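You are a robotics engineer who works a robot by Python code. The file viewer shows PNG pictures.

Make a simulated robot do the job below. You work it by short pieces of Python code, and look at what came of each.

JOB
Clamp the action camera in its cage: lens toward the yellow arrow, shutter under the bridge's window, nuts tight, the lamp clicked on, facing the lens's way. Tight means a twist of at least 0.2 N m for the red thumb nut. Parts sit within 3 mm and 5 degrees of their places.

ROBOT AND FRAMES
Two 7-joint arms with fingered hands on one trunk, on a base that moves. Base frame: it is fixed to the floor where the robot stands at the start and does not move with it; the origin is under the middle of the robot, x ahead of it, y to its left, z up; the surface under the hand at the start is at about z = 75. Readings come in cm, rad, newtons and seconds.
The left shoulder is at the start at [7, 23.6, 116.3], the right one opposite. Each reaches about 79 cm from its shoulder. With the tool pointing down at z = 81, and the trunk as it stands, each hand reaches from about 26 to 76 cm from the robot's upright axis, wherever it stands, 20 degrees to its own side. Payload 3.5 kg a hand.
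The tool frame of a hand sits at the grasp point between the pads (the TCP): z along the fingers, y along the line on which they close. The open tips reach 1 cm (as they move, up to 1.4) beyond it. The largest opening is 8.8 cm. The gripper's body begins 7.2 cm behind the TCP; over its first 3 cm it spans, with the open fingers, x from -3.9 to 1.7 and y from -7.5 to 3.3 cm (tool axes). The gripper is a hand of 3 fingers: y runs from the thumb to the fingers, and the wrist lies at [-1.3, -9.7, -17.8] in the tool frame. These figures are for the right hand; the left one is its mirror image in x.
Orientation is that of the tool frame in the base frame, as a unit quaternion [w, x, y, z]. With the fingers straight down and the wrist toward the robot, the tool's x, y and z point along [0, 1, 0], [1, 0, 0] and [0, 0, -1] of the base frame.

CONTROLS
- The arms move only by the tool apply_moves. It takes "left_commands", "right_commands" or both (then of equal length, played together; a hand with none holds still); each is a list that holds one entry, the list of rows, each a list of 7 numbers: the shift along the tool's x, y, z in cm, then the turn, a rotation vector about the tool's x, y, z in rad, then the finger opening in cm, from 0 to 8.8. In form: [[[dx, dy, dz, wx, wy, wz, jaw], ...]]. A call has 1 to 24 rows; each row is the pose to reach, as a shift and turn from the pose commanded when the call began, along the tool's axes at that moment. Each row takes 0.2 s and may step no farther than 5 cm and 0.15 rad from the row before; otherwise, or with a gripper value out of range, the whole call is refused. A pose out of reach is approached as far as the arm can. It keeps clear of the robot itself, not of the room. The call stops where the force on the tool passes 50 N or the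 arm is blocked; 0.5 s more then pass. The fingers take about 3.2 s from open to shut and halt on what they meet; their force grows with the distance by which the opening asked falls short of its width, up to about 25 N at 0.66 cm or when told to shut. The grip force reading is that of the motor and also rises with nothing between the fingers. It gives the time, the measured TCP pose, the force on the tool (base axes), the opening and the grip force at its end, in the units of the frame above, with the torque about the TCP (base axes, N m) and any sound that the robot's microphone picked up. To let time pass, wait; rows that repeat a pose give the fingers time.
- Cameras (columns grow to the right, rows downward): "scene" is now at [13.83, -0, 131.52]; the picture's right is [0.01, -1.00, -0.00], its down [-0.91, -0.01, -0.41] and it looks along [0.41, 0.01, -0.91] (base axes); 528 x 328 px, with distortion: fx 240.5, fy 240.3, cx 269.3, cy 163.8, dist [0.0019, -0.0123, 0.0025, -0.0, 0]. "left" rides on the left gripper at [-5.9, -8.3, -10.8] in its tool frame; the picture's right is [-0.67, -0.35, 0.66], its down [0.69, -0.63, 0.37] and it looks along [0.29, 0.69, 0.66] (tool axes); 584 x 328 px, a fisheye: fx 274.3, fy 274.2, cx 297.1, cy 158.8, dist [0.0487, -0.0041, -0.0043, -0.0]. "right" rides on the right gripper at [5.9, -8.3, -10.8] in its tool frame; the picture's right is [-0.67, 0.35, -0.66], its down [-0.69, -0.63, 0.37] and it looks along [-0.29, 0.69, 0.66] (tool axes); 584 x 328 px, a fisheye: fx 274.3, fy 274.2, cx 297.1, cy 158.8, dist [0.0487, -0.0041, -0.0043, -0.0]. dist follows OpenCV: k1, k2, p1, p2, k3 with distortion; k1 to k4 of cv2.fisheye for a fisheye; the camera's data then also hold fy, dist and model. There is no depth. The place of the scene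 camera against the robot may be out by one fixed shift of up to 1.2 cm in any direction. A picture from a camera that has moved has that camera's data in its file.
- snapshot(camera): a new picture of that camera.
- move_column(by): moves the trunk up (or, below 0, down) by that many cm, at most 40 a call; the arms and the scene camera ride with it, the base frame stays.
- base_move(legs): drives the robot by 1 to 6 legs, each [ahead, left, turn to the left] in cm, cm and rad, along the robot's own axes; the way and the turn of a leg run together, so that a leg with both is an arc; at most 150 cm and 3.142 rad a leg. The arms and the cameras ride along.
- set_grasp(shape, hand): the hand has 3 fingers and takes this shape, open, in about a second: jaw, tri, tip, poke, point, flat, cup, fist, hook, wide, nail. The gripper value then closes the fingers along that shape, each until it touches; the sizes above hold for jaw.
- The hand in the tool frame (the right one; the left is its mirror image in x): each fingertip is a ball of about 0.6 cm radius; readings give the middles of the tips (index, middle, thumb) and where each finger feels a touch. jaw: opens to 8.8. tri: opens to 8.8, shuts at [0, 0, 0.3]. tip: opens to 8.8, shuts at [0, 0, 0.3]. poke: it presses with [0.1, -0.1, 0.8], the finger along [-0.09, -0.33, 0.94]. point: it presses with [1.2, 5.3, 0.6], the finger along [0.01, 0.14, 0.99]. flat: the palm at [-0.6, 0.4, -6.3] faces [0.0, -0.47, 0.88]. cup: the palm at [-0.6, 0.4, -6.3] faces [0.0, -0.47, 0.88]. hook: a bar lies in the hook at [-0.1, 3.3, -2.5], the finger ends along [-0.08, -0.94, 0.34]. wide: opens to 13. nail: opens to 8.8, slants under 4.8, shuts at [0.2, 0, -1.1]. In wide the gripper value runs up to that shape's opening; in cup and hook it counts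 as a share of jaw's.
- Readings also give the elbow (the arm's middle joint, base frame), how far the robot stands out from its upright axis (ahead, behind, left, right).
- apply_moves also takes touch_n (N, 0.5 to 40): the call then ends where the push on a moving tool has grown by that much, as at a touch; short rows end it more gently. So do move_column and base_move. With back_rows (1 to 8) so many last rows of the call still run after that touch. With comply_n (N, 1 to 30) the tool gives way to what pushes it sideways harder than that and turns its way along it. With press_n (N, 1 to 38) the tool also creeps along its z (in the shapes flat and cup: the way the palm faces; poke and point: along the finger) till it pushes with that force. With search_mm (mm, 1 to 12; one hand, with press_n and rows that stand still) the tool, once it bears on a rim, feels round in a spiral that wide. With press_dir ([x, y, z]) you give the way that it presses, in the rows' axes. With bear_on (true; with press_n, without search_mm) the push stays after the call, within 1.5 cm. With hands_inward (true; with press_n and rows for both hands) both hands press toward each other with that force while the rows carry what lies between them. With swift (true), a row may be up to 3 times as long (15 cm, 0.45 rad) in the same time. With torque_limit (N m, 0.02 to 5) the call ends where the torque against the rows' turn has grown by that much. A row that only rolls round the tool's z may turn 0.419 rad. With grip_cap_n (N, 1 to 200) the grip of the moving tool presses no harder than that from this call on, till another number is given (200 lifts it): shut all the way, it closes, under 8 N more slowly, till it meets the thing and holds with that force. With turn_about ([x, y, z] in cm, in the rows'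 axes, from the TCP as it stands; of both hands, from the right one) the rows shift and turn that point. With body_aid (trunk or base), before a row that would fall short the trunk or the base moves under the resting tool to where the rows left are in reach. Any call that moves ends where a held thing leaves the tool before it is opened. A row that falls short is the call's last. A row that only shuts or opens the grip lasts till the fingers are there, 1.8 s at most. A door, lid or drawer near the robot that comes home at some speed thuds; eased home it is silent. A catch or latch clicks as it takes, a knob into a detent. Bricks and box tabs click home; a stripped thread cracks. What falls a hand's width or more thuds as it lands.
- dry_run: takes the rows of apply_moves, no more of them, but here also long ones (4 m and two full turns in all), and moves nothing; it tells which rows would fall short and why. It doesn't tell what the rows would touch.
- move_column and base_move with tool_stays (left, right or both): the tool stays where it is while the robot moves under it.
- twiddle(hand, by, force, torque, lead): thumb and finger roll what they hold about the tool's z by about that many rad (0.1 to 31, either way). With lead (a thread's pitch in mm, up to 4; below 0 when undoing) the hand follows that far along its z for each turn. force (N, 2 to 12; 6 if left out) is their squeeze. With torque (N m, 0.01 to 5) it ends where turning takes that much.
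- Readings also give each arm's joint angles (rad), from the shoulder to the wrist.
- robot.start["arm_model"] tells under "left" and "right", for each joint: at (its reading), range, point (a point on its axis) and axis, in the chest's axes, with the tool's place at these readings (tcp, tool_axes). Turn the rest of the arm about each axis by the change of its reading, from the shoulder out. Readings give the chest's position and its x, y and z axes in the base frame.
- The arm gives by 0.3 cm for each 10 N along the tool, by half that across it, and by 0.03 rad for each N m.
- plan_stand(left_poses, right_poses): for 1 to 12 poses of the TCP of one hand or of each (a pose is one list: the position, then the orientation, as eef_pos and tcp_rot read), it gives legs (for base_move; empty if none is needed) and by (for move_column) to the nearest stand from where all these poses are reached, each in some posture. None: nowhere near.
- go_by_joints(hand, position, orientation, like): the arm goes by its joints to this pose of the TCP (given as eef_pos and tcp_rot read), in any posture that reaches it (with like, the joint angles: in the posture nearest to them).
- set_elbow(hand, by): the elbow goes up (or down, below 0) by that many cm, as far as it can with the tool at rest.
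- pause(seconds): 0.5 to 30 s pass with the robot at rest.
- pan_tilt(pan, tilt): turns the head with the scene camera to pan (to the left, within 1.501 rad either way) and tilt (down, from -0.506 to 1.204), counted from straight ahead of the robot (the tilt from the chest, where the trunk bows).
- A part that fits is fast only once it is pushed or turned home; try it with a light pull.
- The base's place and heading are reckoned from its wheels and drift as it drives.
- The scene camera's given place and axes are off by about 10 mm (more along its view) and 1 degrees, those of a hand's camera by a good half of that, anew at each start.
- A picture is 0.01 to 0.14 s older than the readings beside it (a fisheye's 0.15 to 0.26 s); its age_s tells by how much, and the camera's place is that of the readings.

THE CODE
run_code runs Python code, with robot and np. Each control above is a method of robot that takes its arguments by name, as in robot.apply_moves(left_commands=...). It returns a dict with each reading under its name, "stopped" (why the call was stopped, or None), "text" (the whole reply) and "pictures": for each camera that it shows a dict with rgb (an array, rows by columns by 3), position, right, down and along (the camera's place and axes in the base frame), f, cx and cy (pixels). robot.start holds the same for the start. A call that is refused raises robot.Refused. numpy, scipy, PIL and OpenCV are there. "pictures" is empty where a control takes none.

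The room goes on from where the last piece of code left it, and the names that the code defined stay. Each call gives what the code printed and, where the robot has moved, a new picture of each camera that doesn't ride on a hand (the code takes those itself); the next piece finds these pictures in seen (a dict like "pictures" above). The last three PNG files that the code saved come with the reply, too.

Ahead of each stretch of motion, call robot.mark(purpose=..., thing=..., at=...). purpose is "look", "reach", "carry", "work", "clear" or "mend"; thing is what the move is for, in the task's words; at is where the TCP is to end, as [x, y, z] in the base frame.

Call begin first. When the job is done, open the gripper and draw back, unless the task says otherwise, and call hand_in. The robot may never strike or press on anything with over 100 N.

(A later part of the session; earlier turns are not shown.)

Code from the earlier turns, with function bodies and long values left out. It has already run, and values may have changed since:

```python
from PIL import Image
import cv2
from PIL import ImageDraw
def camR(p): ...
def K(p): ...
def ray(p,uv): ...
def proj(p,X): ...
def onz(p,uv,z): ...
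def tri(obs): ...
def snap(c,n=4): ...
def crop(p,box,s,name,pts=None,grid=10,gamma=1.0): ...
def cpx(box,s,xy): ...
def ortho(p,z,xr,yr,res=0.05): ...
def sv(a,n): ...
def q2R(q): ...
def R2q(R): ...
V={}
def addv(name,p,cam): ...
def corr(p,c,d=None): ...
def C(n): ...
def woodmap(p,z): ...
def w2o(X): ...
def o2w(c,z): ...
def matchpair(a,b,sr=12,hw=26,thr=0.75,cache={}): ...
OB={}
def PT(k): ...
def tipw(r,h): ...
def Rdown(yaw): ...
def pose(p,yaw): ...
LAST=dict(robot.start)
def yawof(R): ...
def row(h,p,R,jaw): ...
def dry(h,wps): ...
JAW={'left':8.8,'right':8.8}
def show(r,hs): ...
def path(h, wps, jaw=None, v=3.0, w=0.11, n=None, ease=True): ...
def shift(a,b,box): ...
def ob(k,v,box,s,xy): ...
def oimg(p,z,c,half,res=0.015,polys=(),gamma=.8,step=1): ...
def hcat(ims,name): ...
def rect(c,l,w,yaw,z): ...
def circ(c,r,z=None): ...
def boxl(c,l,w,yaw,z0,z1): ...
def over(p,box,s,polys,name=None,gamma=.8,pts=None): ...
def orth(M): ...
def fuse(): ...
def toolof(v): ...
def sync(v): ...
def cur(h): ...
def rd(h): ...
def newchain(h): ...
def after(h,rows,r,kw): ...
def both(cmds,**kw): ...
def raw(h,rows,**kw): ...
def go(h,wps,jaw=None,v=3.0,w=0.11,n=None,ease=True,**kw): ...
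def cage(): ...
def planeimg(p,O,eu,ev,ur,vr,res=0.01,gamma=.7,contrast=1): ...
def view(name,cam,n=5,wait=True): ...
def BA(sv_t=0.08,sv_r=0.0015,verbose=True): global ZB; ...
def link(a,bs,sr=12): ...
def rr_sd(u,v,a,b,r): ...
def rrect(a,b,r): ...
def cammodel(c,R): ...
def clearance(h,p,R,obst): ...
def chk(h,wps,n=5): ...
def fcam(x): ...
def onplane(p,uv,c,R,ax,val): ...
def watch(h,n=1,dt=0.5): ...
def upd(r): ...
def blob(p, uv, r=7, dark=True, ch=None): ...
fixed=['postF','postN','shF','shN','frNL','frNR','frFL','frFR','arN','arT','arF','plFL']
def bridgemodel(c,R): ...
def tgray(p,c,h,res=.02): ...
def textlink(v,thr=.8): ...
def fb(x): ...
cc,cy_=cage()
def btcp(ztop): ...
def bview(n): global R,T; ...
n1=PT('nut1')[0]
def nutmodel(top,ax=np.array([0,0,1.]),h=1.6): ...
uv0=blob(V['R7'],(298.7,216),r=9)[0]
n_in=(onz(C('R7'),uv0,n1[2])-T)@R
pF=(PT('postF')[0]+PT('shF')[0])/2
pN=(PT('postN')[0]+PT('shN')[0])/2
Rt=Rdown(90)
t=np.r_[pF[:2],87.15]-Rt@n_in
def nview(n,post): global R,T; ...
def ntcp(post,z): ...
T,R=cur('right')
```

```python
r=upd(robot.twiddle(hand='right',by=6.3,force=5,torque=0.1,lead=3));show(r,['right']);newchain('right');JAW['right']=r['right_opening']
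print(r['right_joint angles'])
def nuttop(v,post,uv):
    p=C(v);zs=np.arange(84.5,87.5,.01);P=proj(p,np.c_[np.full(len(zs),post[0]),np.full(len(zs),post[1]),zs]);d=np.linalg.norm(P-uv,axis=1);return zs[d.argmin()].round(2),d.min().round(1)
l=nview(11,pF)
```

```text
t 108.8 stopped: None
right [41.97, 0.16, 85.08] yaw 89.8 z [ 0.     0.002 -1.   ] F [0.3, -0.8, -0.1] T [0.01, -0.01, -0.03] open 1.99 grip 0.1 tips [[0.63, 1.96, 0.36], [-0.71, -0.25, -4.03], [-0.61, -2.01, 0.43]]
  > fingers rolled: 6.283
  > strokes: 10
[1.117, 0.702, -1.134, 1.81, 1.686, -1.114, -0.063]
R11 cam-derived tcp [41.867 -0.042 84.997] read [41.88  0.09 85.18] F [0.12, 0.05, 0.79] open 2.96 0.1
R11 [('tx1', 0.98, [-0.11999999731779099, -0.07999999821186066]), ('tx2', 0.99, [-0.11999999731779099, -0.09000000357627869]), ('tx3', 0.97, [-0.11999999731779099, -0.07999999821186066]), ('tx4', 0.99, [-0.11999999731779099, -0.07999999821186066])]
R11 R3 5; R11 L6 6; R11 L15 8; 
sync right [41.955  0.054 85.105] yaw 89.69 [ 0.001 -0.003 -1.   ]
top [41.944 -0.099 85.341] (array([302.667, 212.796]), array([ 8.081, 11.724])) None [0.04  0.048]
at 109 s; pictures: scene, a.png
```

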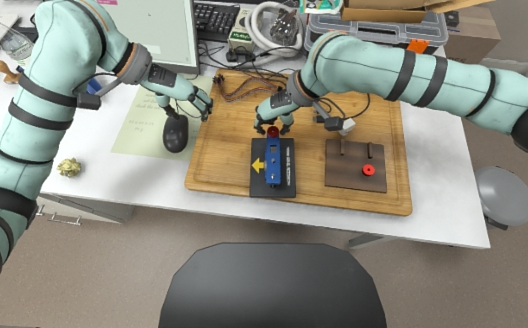

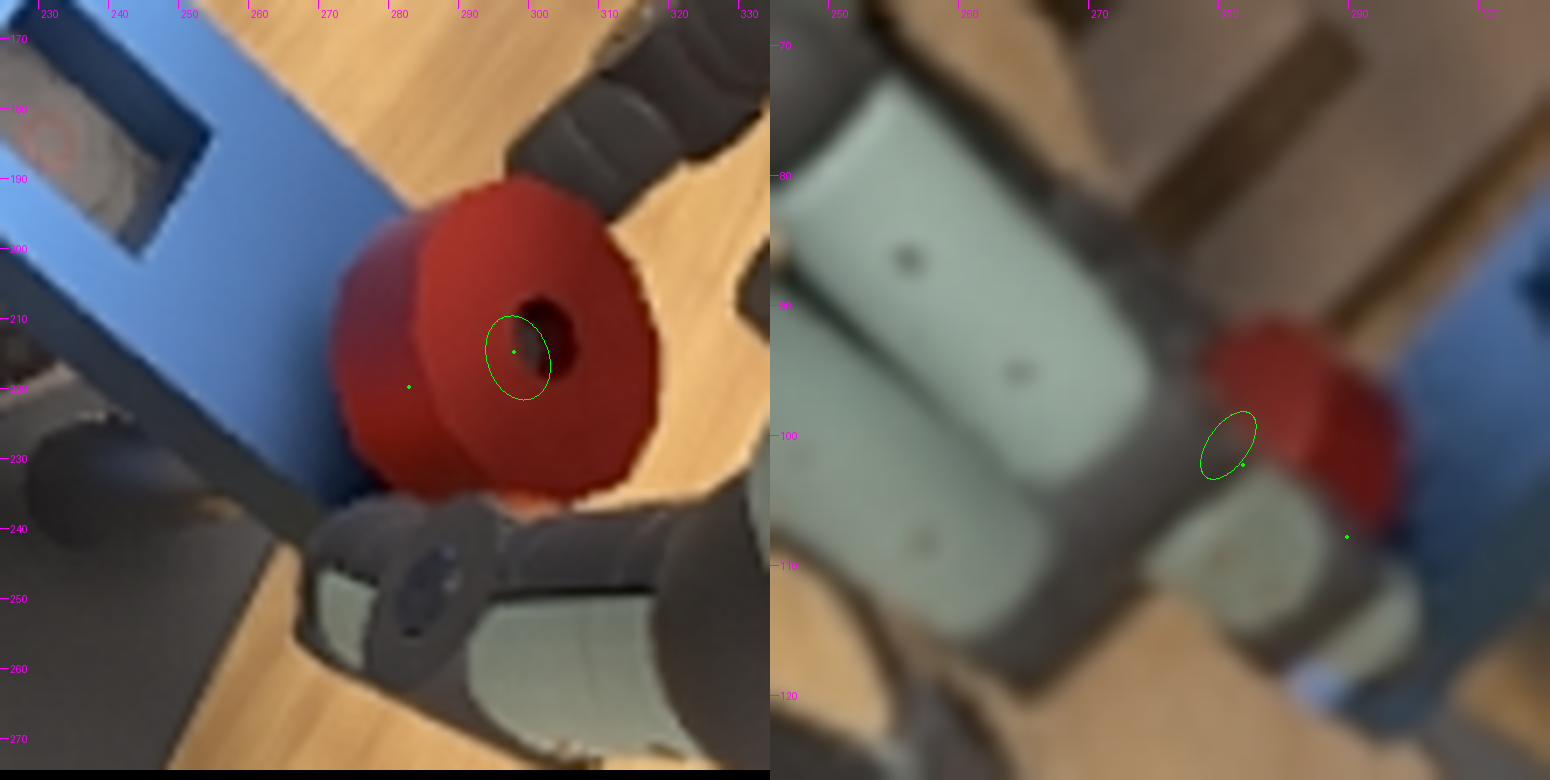

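```python
for v in('R9','R10','R11'): print(v,nuttop(v,pF,blob(V[v],(300,214),r=9)[0]))
# nut height, bridge top
b17=(225,165,335,275)
print('side',onplane(C('R11'),cpx(b17,7,[(329,375)]),np.r_[pF[:2],0],np.eye(3),2,84.4))
for z in(84.2,84.3,84.4,84.5): 
    P=proj(C('R11'),circ(pF,1.27,z));print(z,P[:,0].min(),cpx(b17,7,(329,375))[0])
print(proj(C('R11'),circ(pF,1.27,85.55))[:,0].min(),proj(C('R11'),circ(pF,1.27,85.55))[:,0].max(),cpx(b17,7,[(415,330),(660,380)])[:,0])
over(C('R6'),(290,25,400,135),10,[rect(cc,12.4,2.75,cy_,z) for z in(82.9,83.8)],'a.png')
over(C('L12'),(255,50,345,130),12,nutmodel(PT('nut1')[0],h=1.2)[::2],'b.png')
```

```text
R9 (np.float64(85.64), np.float64(0.1))
R10 (np.float64(85.66), np.float64(0.4))
R11 (np.float64(85.57), np.float64(0.4))
side [[-0.942 -0.764 84.4  ]]
84.2 268.2238293842355 271.5
84.3 269.31256072665235 271.5
84.4 270.41237896272236 271.5
84.5 271.52341958482737 271.5
283.902092668072 319.2593205429211 [283.786 318.786]
at 109 s; pictures: a.png, b.png
```

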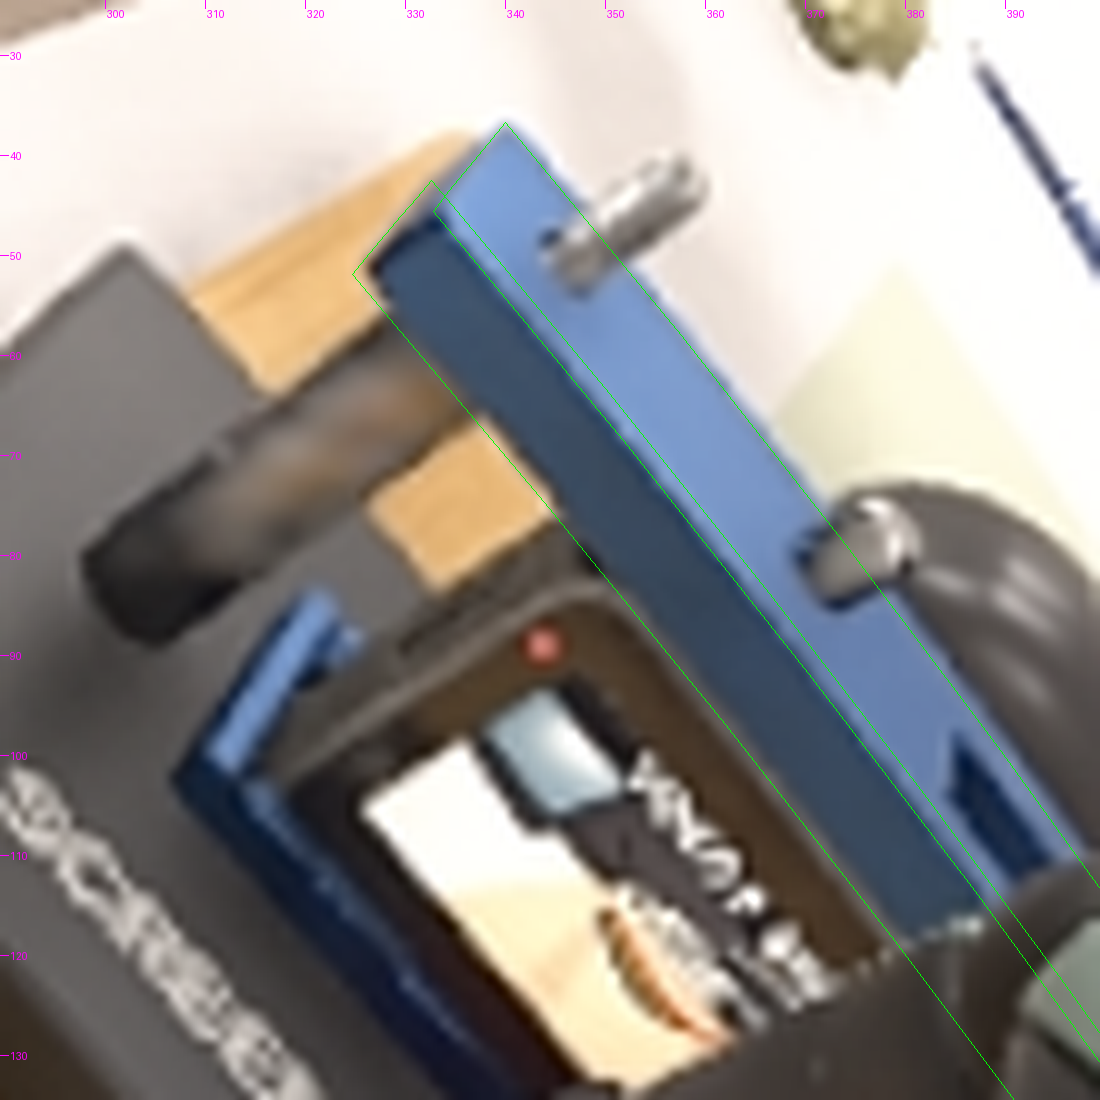

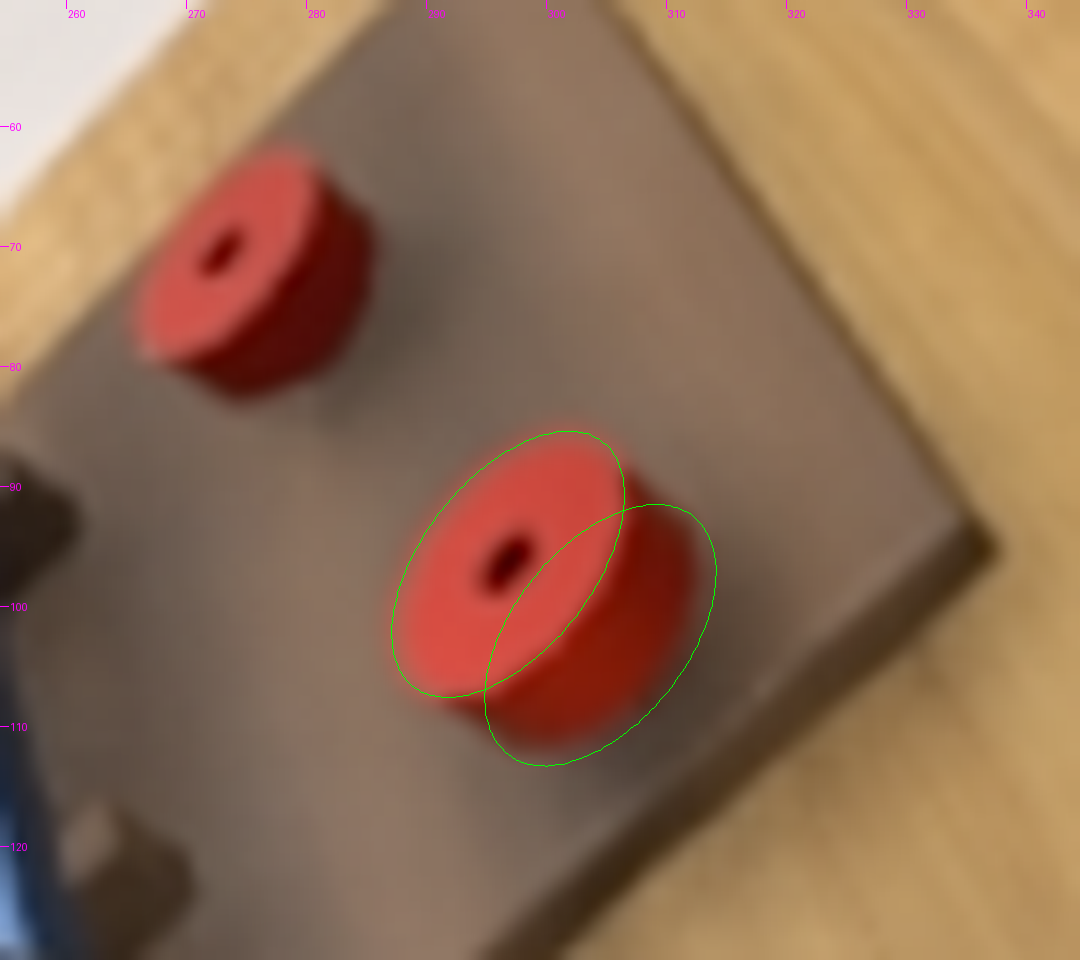

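```python
robot.mark(purpose='work',thing='red thumb nut',at=[float(pF[0]),float(pF[1]),85.05])
r=upd(robot.twiddle(hand='right',by=18,force=6,torque=0.3,lead=0.2));show(r,['right']);newchain('right');JAW['right']=3.0
l=nview(12,pF);print(nuttop('R12',pF,blob(V['R12'],(301,213),r=9)[0]))
```

```text
t 199.7 stopped: it turns too hard, or the strokes slip, at about 0.23 N m
right [41.98, 0.2, 84.88] yaw 110.3 z [ 0.002  0.011 -1.   ] F [-0.2, 0.7, -1.1] T [0.01, 0.0, -0.05] open 4.25 grip 0.0 tips [[-0.01, 2.72, 0.37], [-0.71, -0.25, -4.03], [0.02, -2.77, 0.31]]
  > fingers rolled: 14.015
  > strokes: 21
  > stopped: it turns too hard, or the strokes slip, at about 0.23 N m
R12 cam-derived tcp [41.896  0.032 85.093] read [41.98  0.24 84.93] F [-0.11, -0.1, 0.01] open 4.25 0.0
R12 [('tx1', 0.97, [0.10000000149011612, 0.05999999865889549]), ('tx2', 0.99, [0.10000000149011612, 0.05000000074505806]), ('tx3', 0.97, [0.09000000357627869, 0.05999999865889549]), ('tx4', 0.98, [0.07999999821186066, 0.05999999865889549])]
R12 R3 6; R12 L6 6; R12 L15 5; 
sync right [41.844  0.039 85.024] yaw 110.08 [-0.001  0.008 -1.   ]
top [41.889 -0.11  85.259] (array([301.197, 215.77 ]), array([ 8.929, 12.605])) None [-0.01   0.131]
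(np.float64(85.27), np.float64(0.0))
at 200 s; pictures: scene, a.png
```

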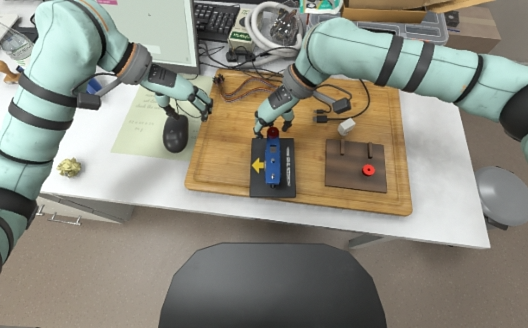

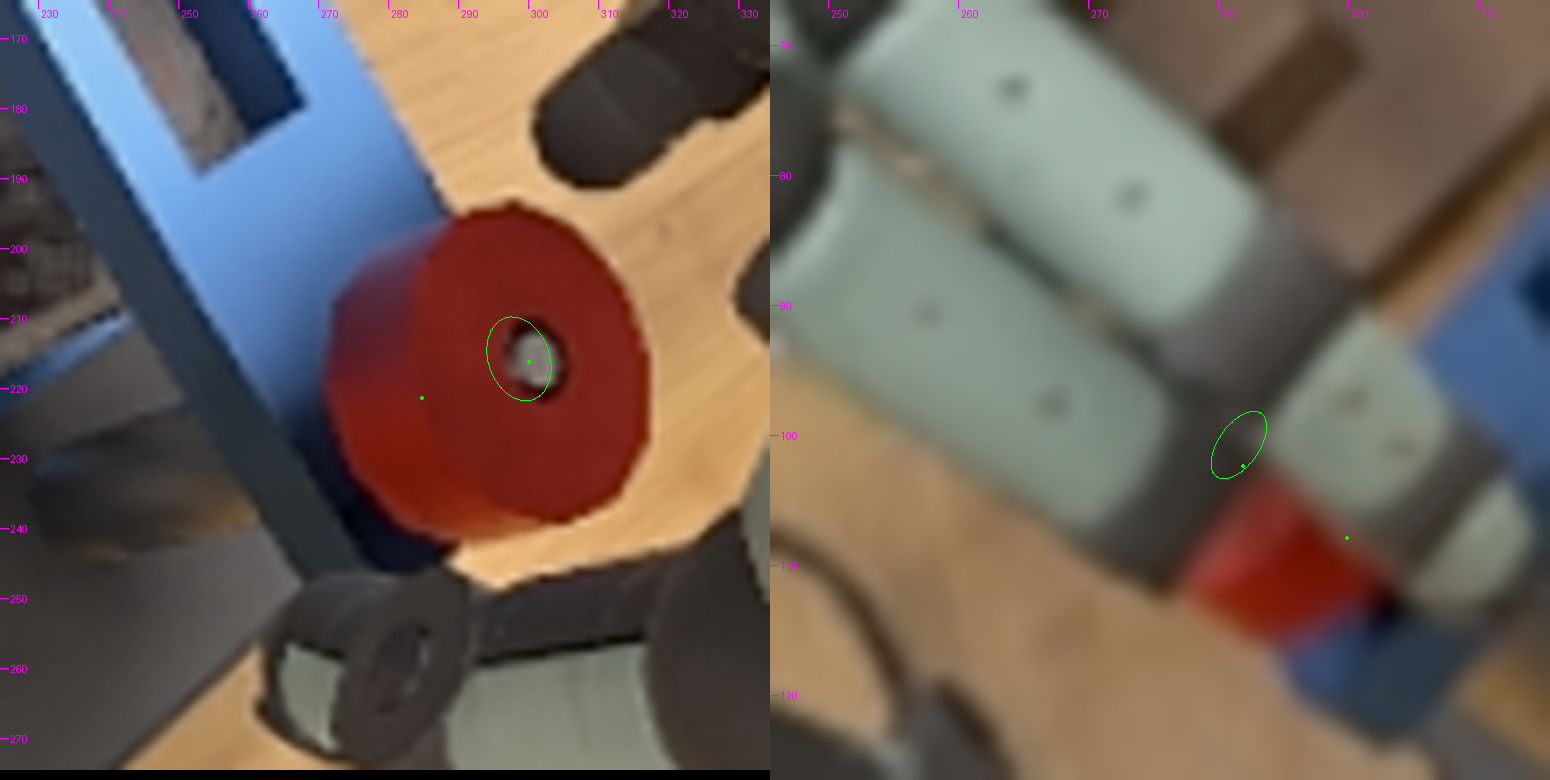

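```python
n2=PT('nut2')[0];T,R=cur('right')
robot.mark(purpose='reach',thing='red thumb nut',at=[float(n2[0]),float(n2[1]),78.75])
r=go('right',[(T+[0,-.2,2.6],108),([39.5,-9,87],98),([n2[0]+.2,n2[1]+1,83.5],91),([n2[0],n2[1],81],90)],v=2.6,jaw=4.2)
view('R13','right');textlink('R13');link('R13',['R1','R6','L15','R7']);OB['nut2']['R13']=blob(V['R13'],proj(C('R13'),n2),r=9)[0];BA(verbose=False);sync('R13');n2=PT('nut2')[0];print(PT('nut2'))
def facets(p,c,r0=1.27):
    # phase of the 12-gon from the radial outline
    t=np.radians(np.arange(0,360,2));rs=np.arange(1.0,1.6,.01)
    X=np.stack([c[0]+np.outer(np.cos(t),rs),c[1]+np.outer(np.sin(t),rs),np.full((len(t),len(rs)),c[2])],-1)
    uv=proj(p,X.reshape(-1,3)).astype(np.float32).reshape(len(t),len(rs),2)
    return cv2.remap(np.asarray(p['rgb'],np.float32),uv[...,0],uv[...,1],cv2.INTER_CUBIC)
a=facets(C('R13'),n2).transpose(1,0,2)
im=Image.fromarray(np.clip(a,0,255).astype(np.uint8)).resize((1440,360),Image.BICUBIC);d=ImageDraw.Draw(im)
for k in range(0,360,30): d.text((k*4,0),str(k),fill=(0,255,0));d.line([k*4+4,10,k*4+4,30],fill=(0,255,0))
im.save('b.png')
over(C('R13'),(0,0,584,328),2.5,[],'a.png',pts=[PT(k)[0] for k in fixed+['nut2']])
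```

```text
t 203.7 stopped: None
right [35.71, -21.72, 81.02] yaw 89.9 z [ 0.002 -0.01  -1.   ] F [-0.1, -0.9, 0.5] T [0.05, -0.01, 0.0] open 4.25 grip 0.0 tips [[-0.01, 2.72, 0.37], [-0.71, -0.25, -4.03], [0.02, -2.77, 0.31]]
  > right joints allow a turn about the tool's z of: [2.967, -3.84]
  est [ 35.791 -21.804  81.   ] reading-est [-0.081  0.084  0.02 ]
R13 cam-derived tcp [ 35.824 -21.754  80.947] read [ 35.71 -21.7   81.03] F [-0.13, 0.54, 0.0] open 4.25 0.2
R13 []
R13 R1 5; R13 R6 8; R13 L15 0; R13 R7 5; 
sync right [ 35.79  -21.69   80.951] yaw 89.86 [ 0.002 -0.009 -1.   ]
(array([ 35.79 , -21.799,  79.043]), [array([-0.2,  0.1]), array([ 0.1, -0.1]), array([-0. , -0.1]), array([0.5, 0.2]), array([-0. ,  0.1])])
at 204 s; pictures: scene, b.png, a.png
```

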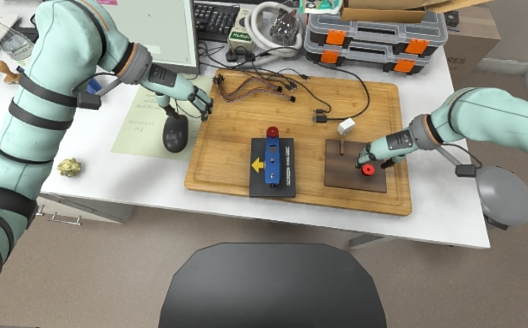

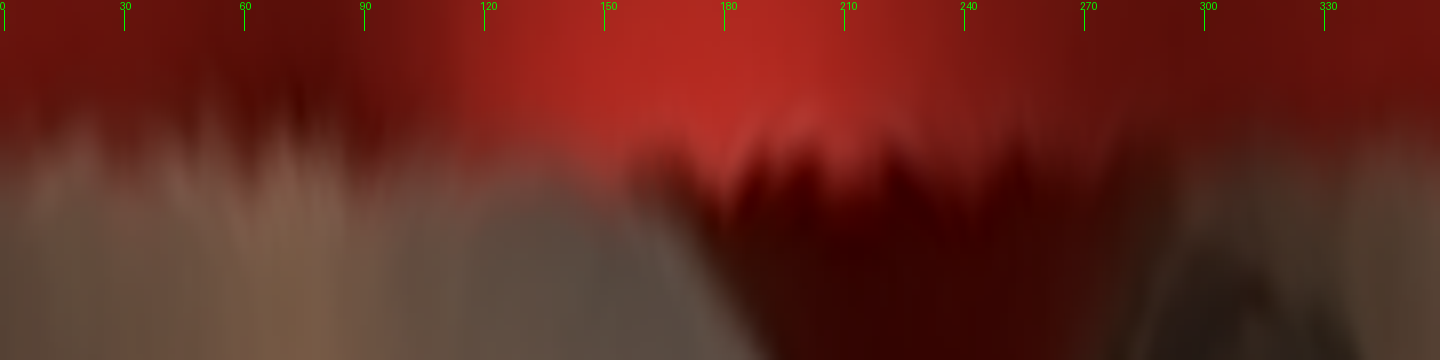

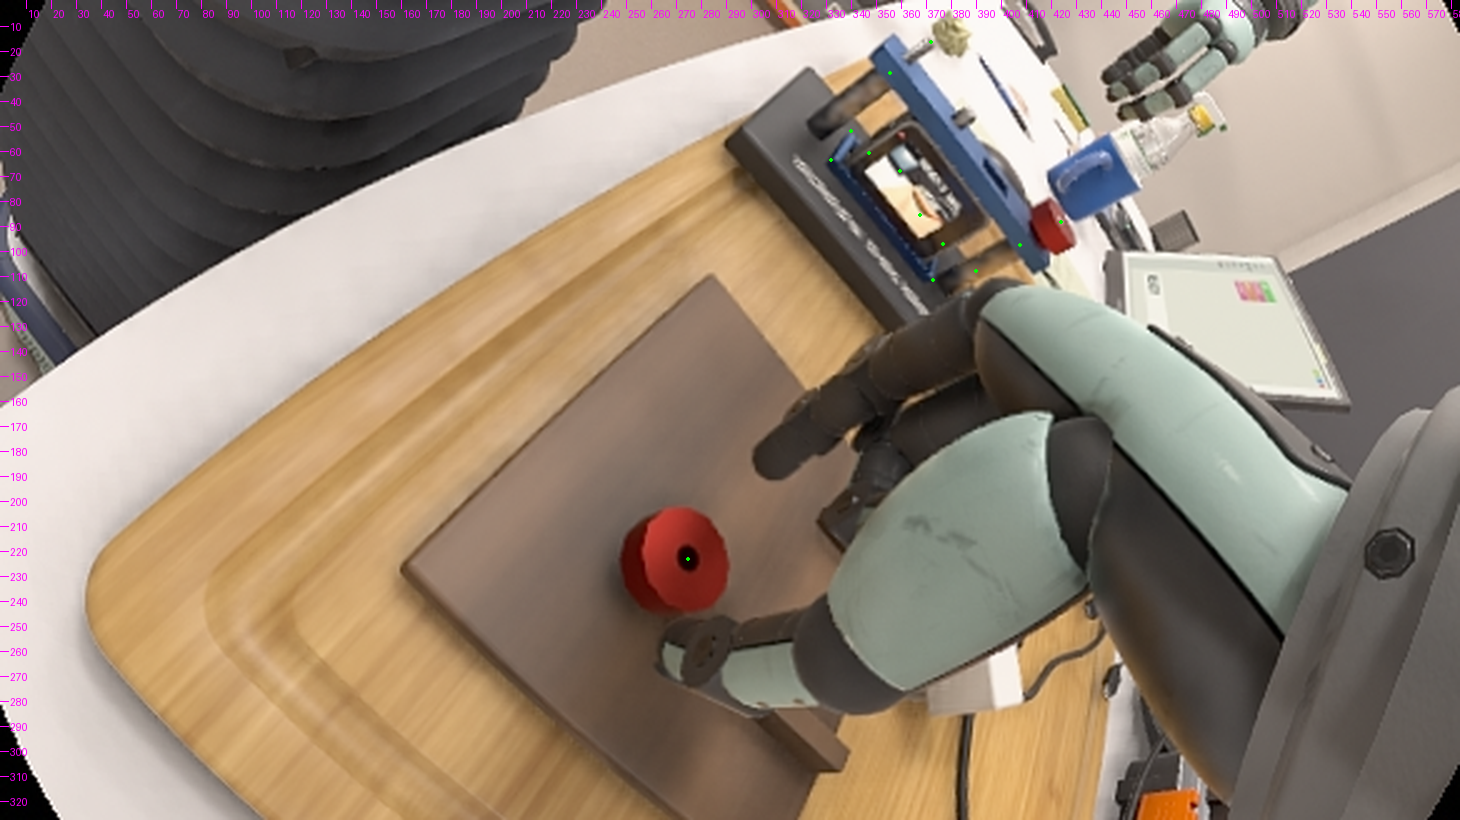

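```python
t=n2+0.1*Rdown(104)[:,1]-[0,0,.25]
rows=path('right',[(t,104)],n=5)
rows.append(rows[-1][:6]+[0])
r=raw('right',rows,grip_cap_n=4)
view('R14','right');link('R14',['R13','R7']);BA(verbose=False);sync('R14');print(LAST.get('right_touch'))
T,R=cur('right');uv0=blob(V['R14'],(298.7,216),r=9)[0];n_in=(onz(C('R14'),uv0,n2[2])-T)@R;print(uv0,n_in)
assert np.linalg.norm(n_in-[0,-.15,-.25])<.25 and LAST['right_finger_force']>2.5
Rt=Rdown(90);t=ntcp(pN,87.15)
robot.mark(purpose='carry',thing='red thumb nut',at=[float(t[0]),float(t[1]),85.4])
r=go('right',[(T+[0,.2,2.2],R),([33.5,-9,86.5],95),(t+[.1,-.8,.7],90),(t,Rt)],v=2.2)
l=nview(15,pN)
```

```text
t 207.3 stopped: None
right [35.78, -21.72, 78.88] yaw 104.0 z [ 0.003  0.008 -1.   ] F [0.1, 0.2, -0.3] T [-0.03, 0.02, -0.01] open 2.04 grip 4.0 tips [[0.03, 1.56, 0.32], [-0.7, -0.35, -4.48], [-0.01, -1.71, 0.28]]
  > right_touch: [[-0.06, 1.16, 0.3], -, [0.08, -1.17, 0.3]]
  > right joints allow a turn about the tool's z of: [3.142, -3.491]
  est [ 35.765 -21.702  78.793] reading-est [ 0.015 -0.018  0.087]
R14 cam-derived tcp [ 35.817 -21.835  78.907] read [ 35.78 -21.72  78.88] F [-0.03, -0.02, -0.12] open 2.03 4.1
R14 R13 2; R14 R7 6; 
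sync right [ 35.737 -21.708  78.834] yaw 104.00 [ 0.003  0.006 -1.   ]
[[-0.02, 1.22, 0.27], None, [0.13, -1.22, 0.34]]
[299.781 213.987] [-0.028  0.029 -0.209]
t 211.6 stopped: None
right [31.86, 0.08, 86.89] yaw 89.9 z [-0.    -0.002 -1.   ] F [0.6, 0.2, 0.7] T [-0.04, -0.01, -0.02] open 1.93 grip 4.5 tips [[-0.01, 1.67, 0.3], [-0.63, -0.34, -4.53], [0.07, -1.49, 0.29]]
  > right_touch: [[0.03, 1.3, 0.35], -, [0.11, -1.21, 0.3]]
  > right joints allow a turn about the tool's z of: [1.396, -4.538]
  est [31.952 -0.001 86.941] reading-est [-0.092  0.081 -0.051]
R15 cam-derived tcp [31.849 -0.126 86.905] read [31.86  0.08 86.89] F [-0.09, -0.37, 0.12] open 1.93 3.7
R15 [('tx1', 0.93, [0.029999999329447746, -0.07000000029802322]), ('tx2', 0.97, [0.03999999910593033, -0.07000000029802322])]
R15 R3 3; R15 L6 1; R15 L15 2; 
sync right [31.916 -0.003 86.922] yaw 89.85 [-0.    -0.002 -1.   ]
top [31.944  0.027 87.13 ] (array([299.859, 213.681]), array([ 8.466, 12.47 ])) [[0.05, 1.38, 0.28], None, [0.06, -1.23, 0.34]] [0.089 0.109]
at 212 s; pictures: scene, a.png
```

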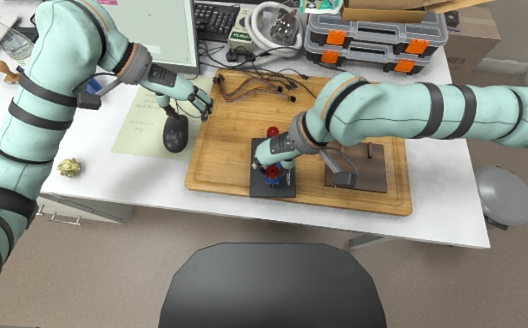

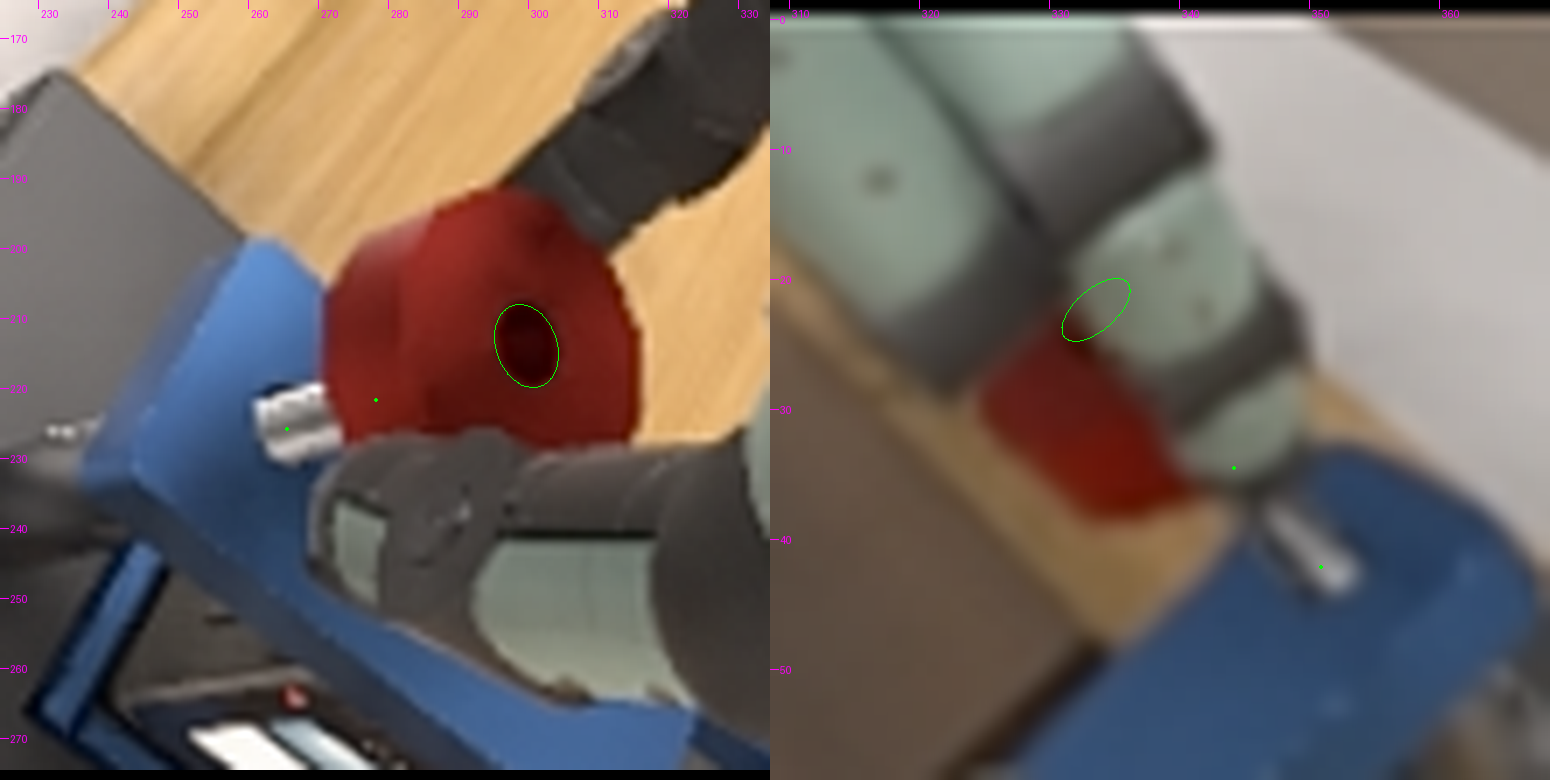

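```python
r=go('right',[(ntcp(pN,86.8),Rt),(ntcp(pN,85.5),Rt)],n=10,ease=False,touch_n=3.5)
l=nview(16,pN);print(nuttop('R16',pN,blob(V['R16'],(301,213),r=9)[0]))
```

```text
t 215.0 stopped: stopped in row 10 (right hand): the force on the tool changed by as much as was asked; the commanded pose now lies on the row's line, as far along as the tool got
right [32.01, 0.01, 85.45] yaw 90.3 z [ 0.  0. -1.] F [0.2, -1.1, 2.9] T [0.03, 0.04, 0.01] open 1.83 grip 3.8 tips [[0.02, 1.6, 0.24], [-0.63, -0.34, -4.53], [0.01, -1.69, 0.34]]
  > right_touch: [[0.0, 1.17, 0.29], -, [0.13, -1.19, 0.23]]
  > right joints allow a turn about the tool's z of: [1.571, -4.538]
  > stopped in row 10 (right hand): the force on the tool changed by as much as was asked; the commanded pose now lies on the row's line, as far along as the tool got
R16 cam-derived tcp [31.981 -0.043 85.476] read [32.05  0.01 85.46] F [-1.15, -1.26, 1.83] open 1.83 4.2
R16 [('tx1', 0.93, [0.05000000074505806, -0.07000000029802322]), ('tx2', 0.97, [0.05000000074505806, -0.07000000029802322])]
R16 R3 3; R16 L6 2; R16 L15 3; 
sync right [31.971 -0.003 85.513] yaw 90.18 [-0.003 -0.001 -1.   ]
top [32.     0.027 85.722] (array([299.27 , 214.215]), array([ 8.373, 12.204])) [[-0.01, 1.23, 0.31], None, [0.15, -1.27, 0.33]] [0.124 0.216]
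(np.float64(85.68), np.float64(0.4))
at 216 s; pictures: scene, a.png
```

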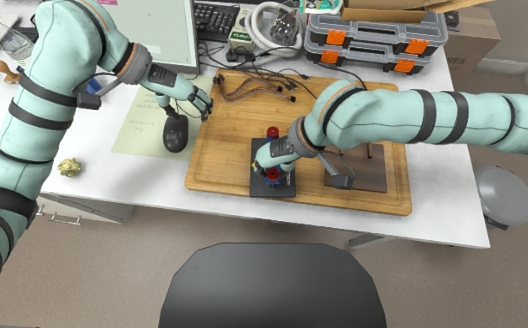

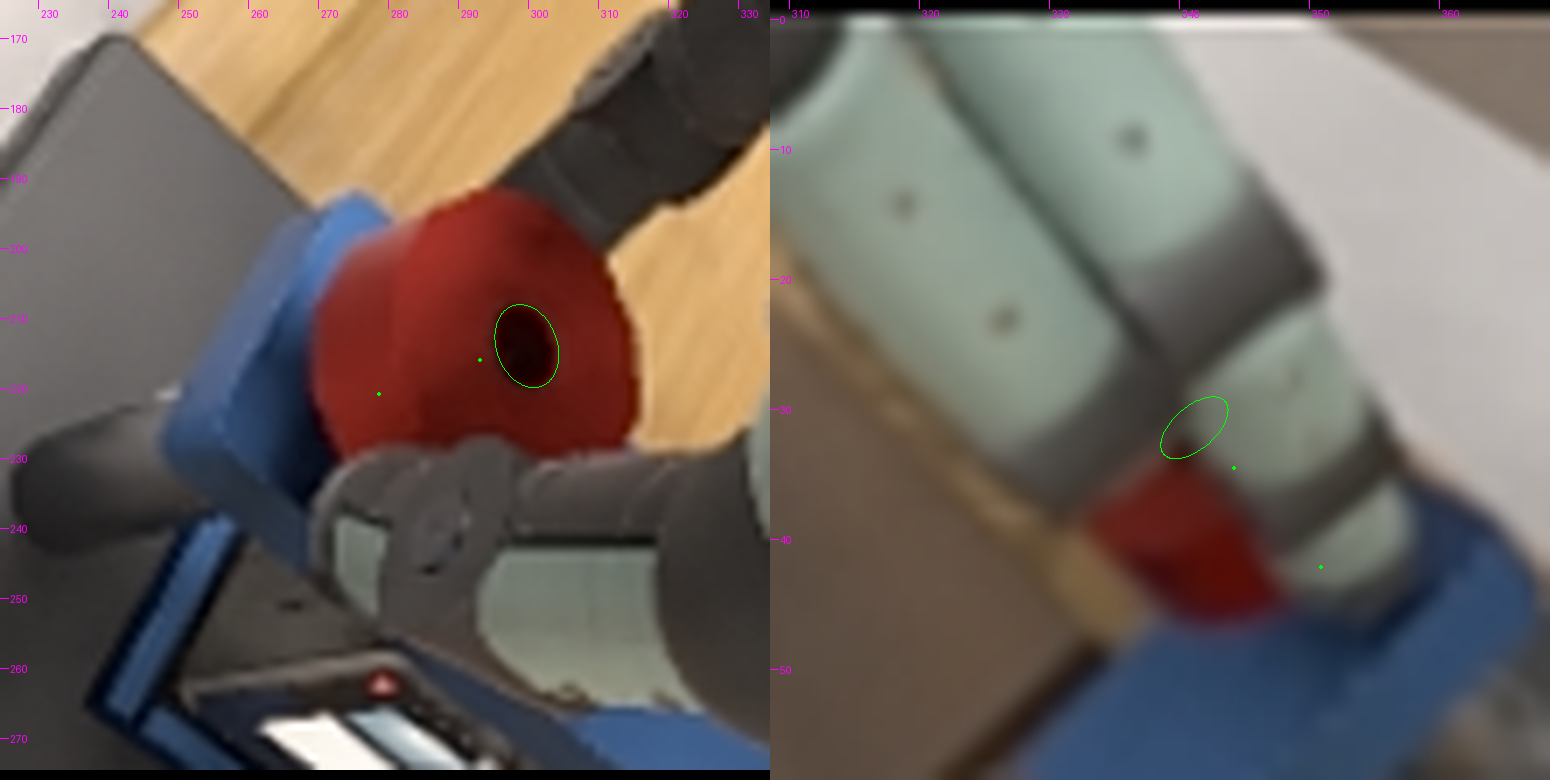

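```python
robot.mark(purpose='work',thing='red thumb nut',at=[float(pN[0]),float(pN[1]),85.1])
r=upd(robot.twiddle(hand='right',by=22,force=6,torque=0.08,lead=1.2));show(r,['right']);newchain('right');JAW['right']=3.0
l=nview(17,pN);print(nuttop('R17',pN,blob(V['R17'],(301,213),r=9)[0]))
```

```text
t 285.1 stopped: the twist at the wrist rose to the torque asked for
right [32.06, 0.11, 85.08] yaw 89.1 z [ 0.006 -0.002 -1.   ] F [0.0, -1.1, 0.1] T [0.02, 0.0, 0.0] open 4.12 grip 0.1 tips [[-0.02, 2.59, 0.25], [-0.78, -0.3, -4.01], [-0.14, -2.81, 0.18]]
  > fingers rolled: 20.769
  > strokes: 30
  > stopped: the twist at the wrist rose to the torque asked for
R17 cam-derived tcp [31.911 -0.153 84.993] read [32.06  0.09 85.07] F [-0.07, -0.02, 0.38] open 4.12 0.1
R17 [('tx1', 0.94, [0.0, -0.05999999865889549]), ('tx2', 0.97, [0.0, -0.05999999865889549])]
R17 R3 2; R17 L6 0; R17 L15 1; 
sync right [31.977 -0.024 85.082] yaw 88.90 [ 0.004 -0.002 -1.   ]
top [32.005  0.005 85.291] (array([299.985, 213.209]), array([ 8.424, 12.484])) None [0.08  0.129]
(np.float64(85.32), np.float64(0.0))
at 286 s; pictures: scene, a.png
```

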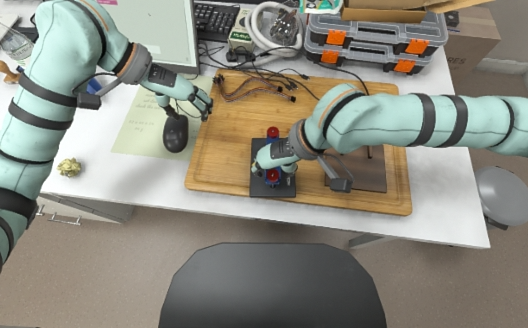

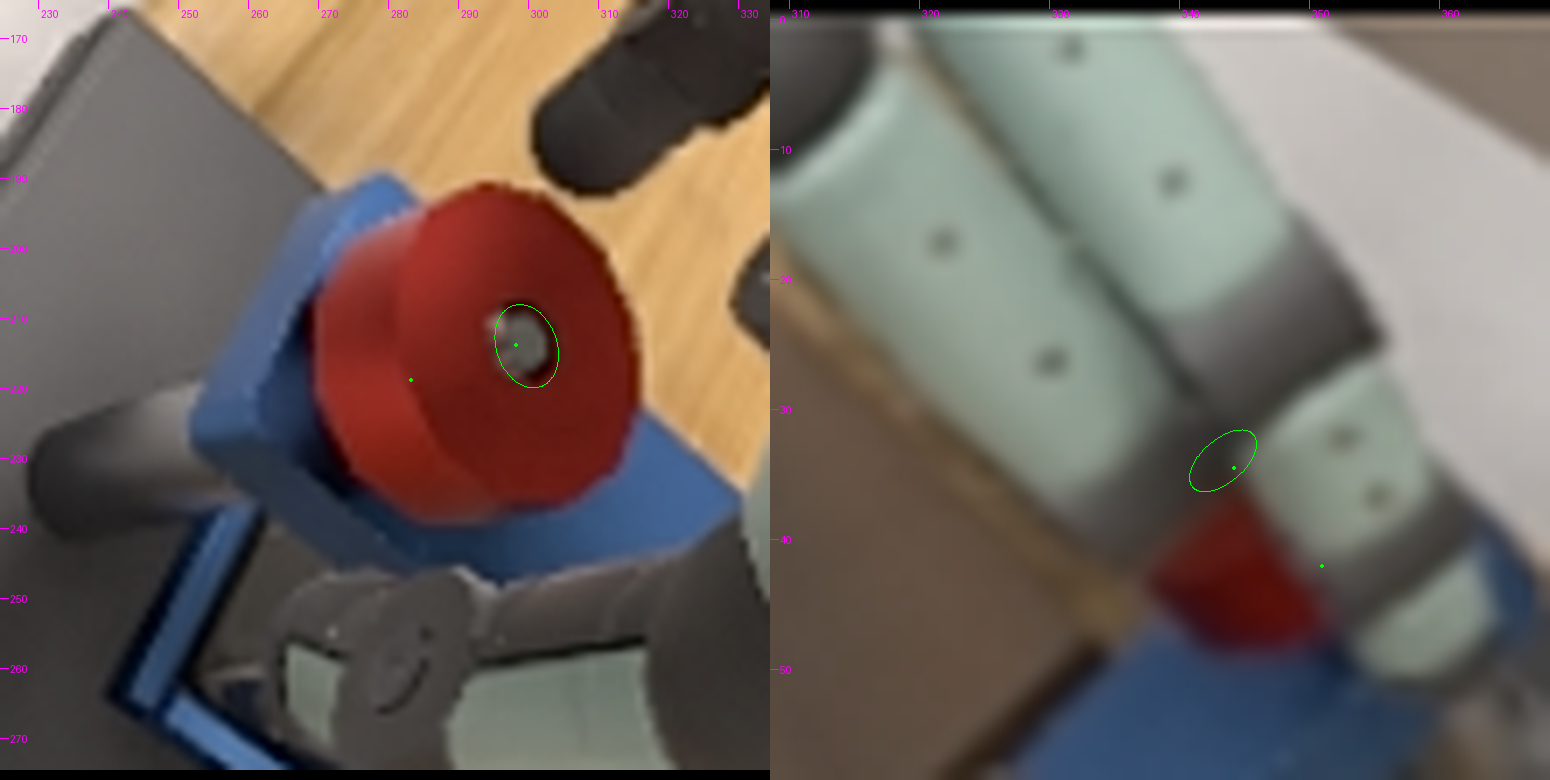

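```python
robot.mark(purpose='work',thing='red thumb nut',at=[float(pN[0]),float(pN[1]),85.1])
r=go('right',[([pN[0],pN[1],86.1],115)],jaw=5.5)
r=upd(robot.set_grasp(shape='tri',hand='right'));show(r,['right']);JAW['right']=8.8
off=np.array([-.1,-.08,0])
def ntcp2(post,yaw): return np.r_[post[:2],85.1]-Rdown(yaw)@off
rows=path('right',[(ntcp2(pN,115),115)],n=3,jaw=4.2);rows+= [rows[-1][:6]+[3.6],rows[-1][:6]+[0]]
r=raw('right',rows,grip_cap_n=16)
w=watch('right',1);print(LAST['right_ft_torque'])
crop(w[0],(235,160,355,280),7,'a.png',gamma=.7)
```

```text
t 287.0 stopped: None
right [32.0, 0.13, 86.15] yaw 115.5 z [ 0.006  0.001 -1.   ] F [0.4, -0.4, -1.4] T [0.0, 0.02, 0.0] open 5.31 grip 0.1 tips [[-0.04, 3.29, 0.27], [-0.78, -0.3, -4.01], [-0.15, -3.3, 0.26]]
  > right joints allow a turn about the tool's z of: [1.92, -4.014]
  est [31.98   0.028 86.1  ] reading-est [0.02  0.102 0.05 ]
t 287.9 stopped: None
right [32.0, 0.15, 86.11] yaw 115.4 z [ 0.006  0.001 -1.   ] F [-0.3, -0.2, -0.4] T [0.02, -0.01, 0.02] open 7.89 grip 0.1 tips [[0.7, 4.9, 0.26], [-0.81, 4.38, 0.37], [-0.02, -5.02, 0.13]]
t 291.3 stopped: None
right [31.91, 0.22, 85.07] yaw 115.4 z [ 0.004  0.001 -1.   ] F [0.0, 1.3, -0.6] T [0.0, 0.01, 0.01] open 1.64 grip 15.5 tips [[0.65, 1.14, 0.34], [-0.64, 1.24, 0.29], [-0.06, -1.74, 0.18]]
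  > left_mean force: [-0.11, 0.09, 0.02]
  > right_mean force: [0.08, 1.03, 0.11]
  > right_touch: [[0.66, 0.9, 0.26], [-0.56, 0.85, 0.3], [-0.03, -1.4, 0.16]]
  > right joints allow a turn about the tool's z of: [2.269, -4.014]
  est [31.855  0.059 85.1  ] reading-est [ 0.055  0.161 -0.03 ]
291.8 1.67 16.1 [[0.64, 0.89, 0.31], [-0.67, 0.89, 0.31], [0.0, -1.47, 0.2]] [[0.65, 1.14, 0.34], [-0.64, 1.24, 0.29], [-0.06, -1.74, 0.18]] [0.0, 2.08, 0.08]
[0.01, 0.02, 0.02]
at 292 s; pictures: scene, a.png
```

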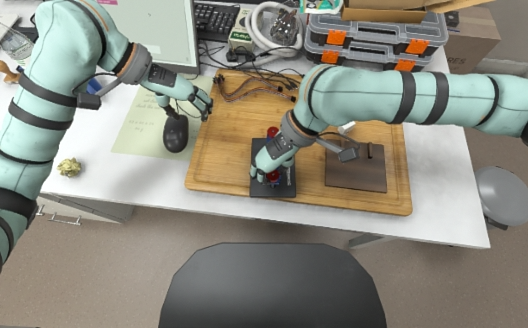

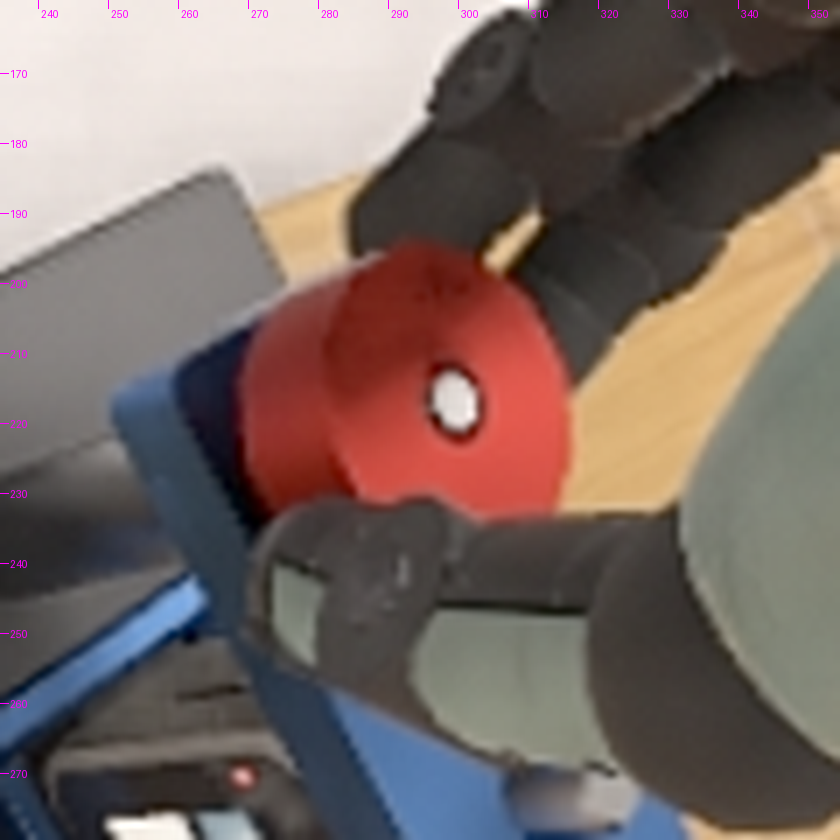

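```python
r=raw('right',[[0,0,0,0,0,.05*(i+1),0] for i in range(20)],torque_limit=0.3,turn_about=[-0.02,-0.2,0],grip_cap_n=22)
w=[]
for i in range(2):
    w+=watch('right',1);print(LAST['right_ft_torque'],{k:v for k,v in LAST.items() if 'mean' in k})
hcat([crop(w[0],(235,160,355,280),6,None,gamma=.7),crop(snap('scene'),(235,110,315,200),8,None)],'a.png')
```

```text
t 298.0 stopped: stopped in row 18 (right hand): the held thing left the tool; the commanded pose is now the measured one
right [32.13, 0.53, 85.21] yaw 65.9 z [-0.001  0.006 -1.   ] F [2.1, 6.7, 0.3] T [0.02, 0.01, 0.02] open 0.02 grip 22.0 tips [[0.89, 0.09, 0.28], [-0.7, -0.02, 0.17], [0.1, 0.41, -0.28]]
  > right_touch: [-, [-0.49, 0.0, 0.02], -]
  > right joints allow a turn about the tool's z of: [1.222, -4.887]
  > stopped in row 18 (right hand): the held thing left the tool; the commanded pose is now the measured one
298.5 0.02 6.0 [None, [-0.69, -0.04, 0.2], None] [[0.86, 0.18, 0.29], [-0.8, 0.01, 0.37], [0.08, 0.27, -0.2]] [1.68, 6.36, 1.12]
[-0.02, -0.01, 0.03] {'left_mean force': [-0.16, 0.25, 0.1], 'right_mean force': [1.68, 6.36, 1.12]}
299.0 0.02 22.3 [None, [-0.49, -0.07, 0.25], None] [[0.71, 0.09, 0.32], [-0.71, -0.07, 0.26], [0.08, 0.27, -0.2]] [1.69, 7.51, 2.08]
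[0.02, 0.0, 0.06] {'left_mean force': [-0.08, 0.43, -0.2], 'right_mean force': [1.69, 7.51, 2.08]}
at 299 s; pictures: scene, a.png
```

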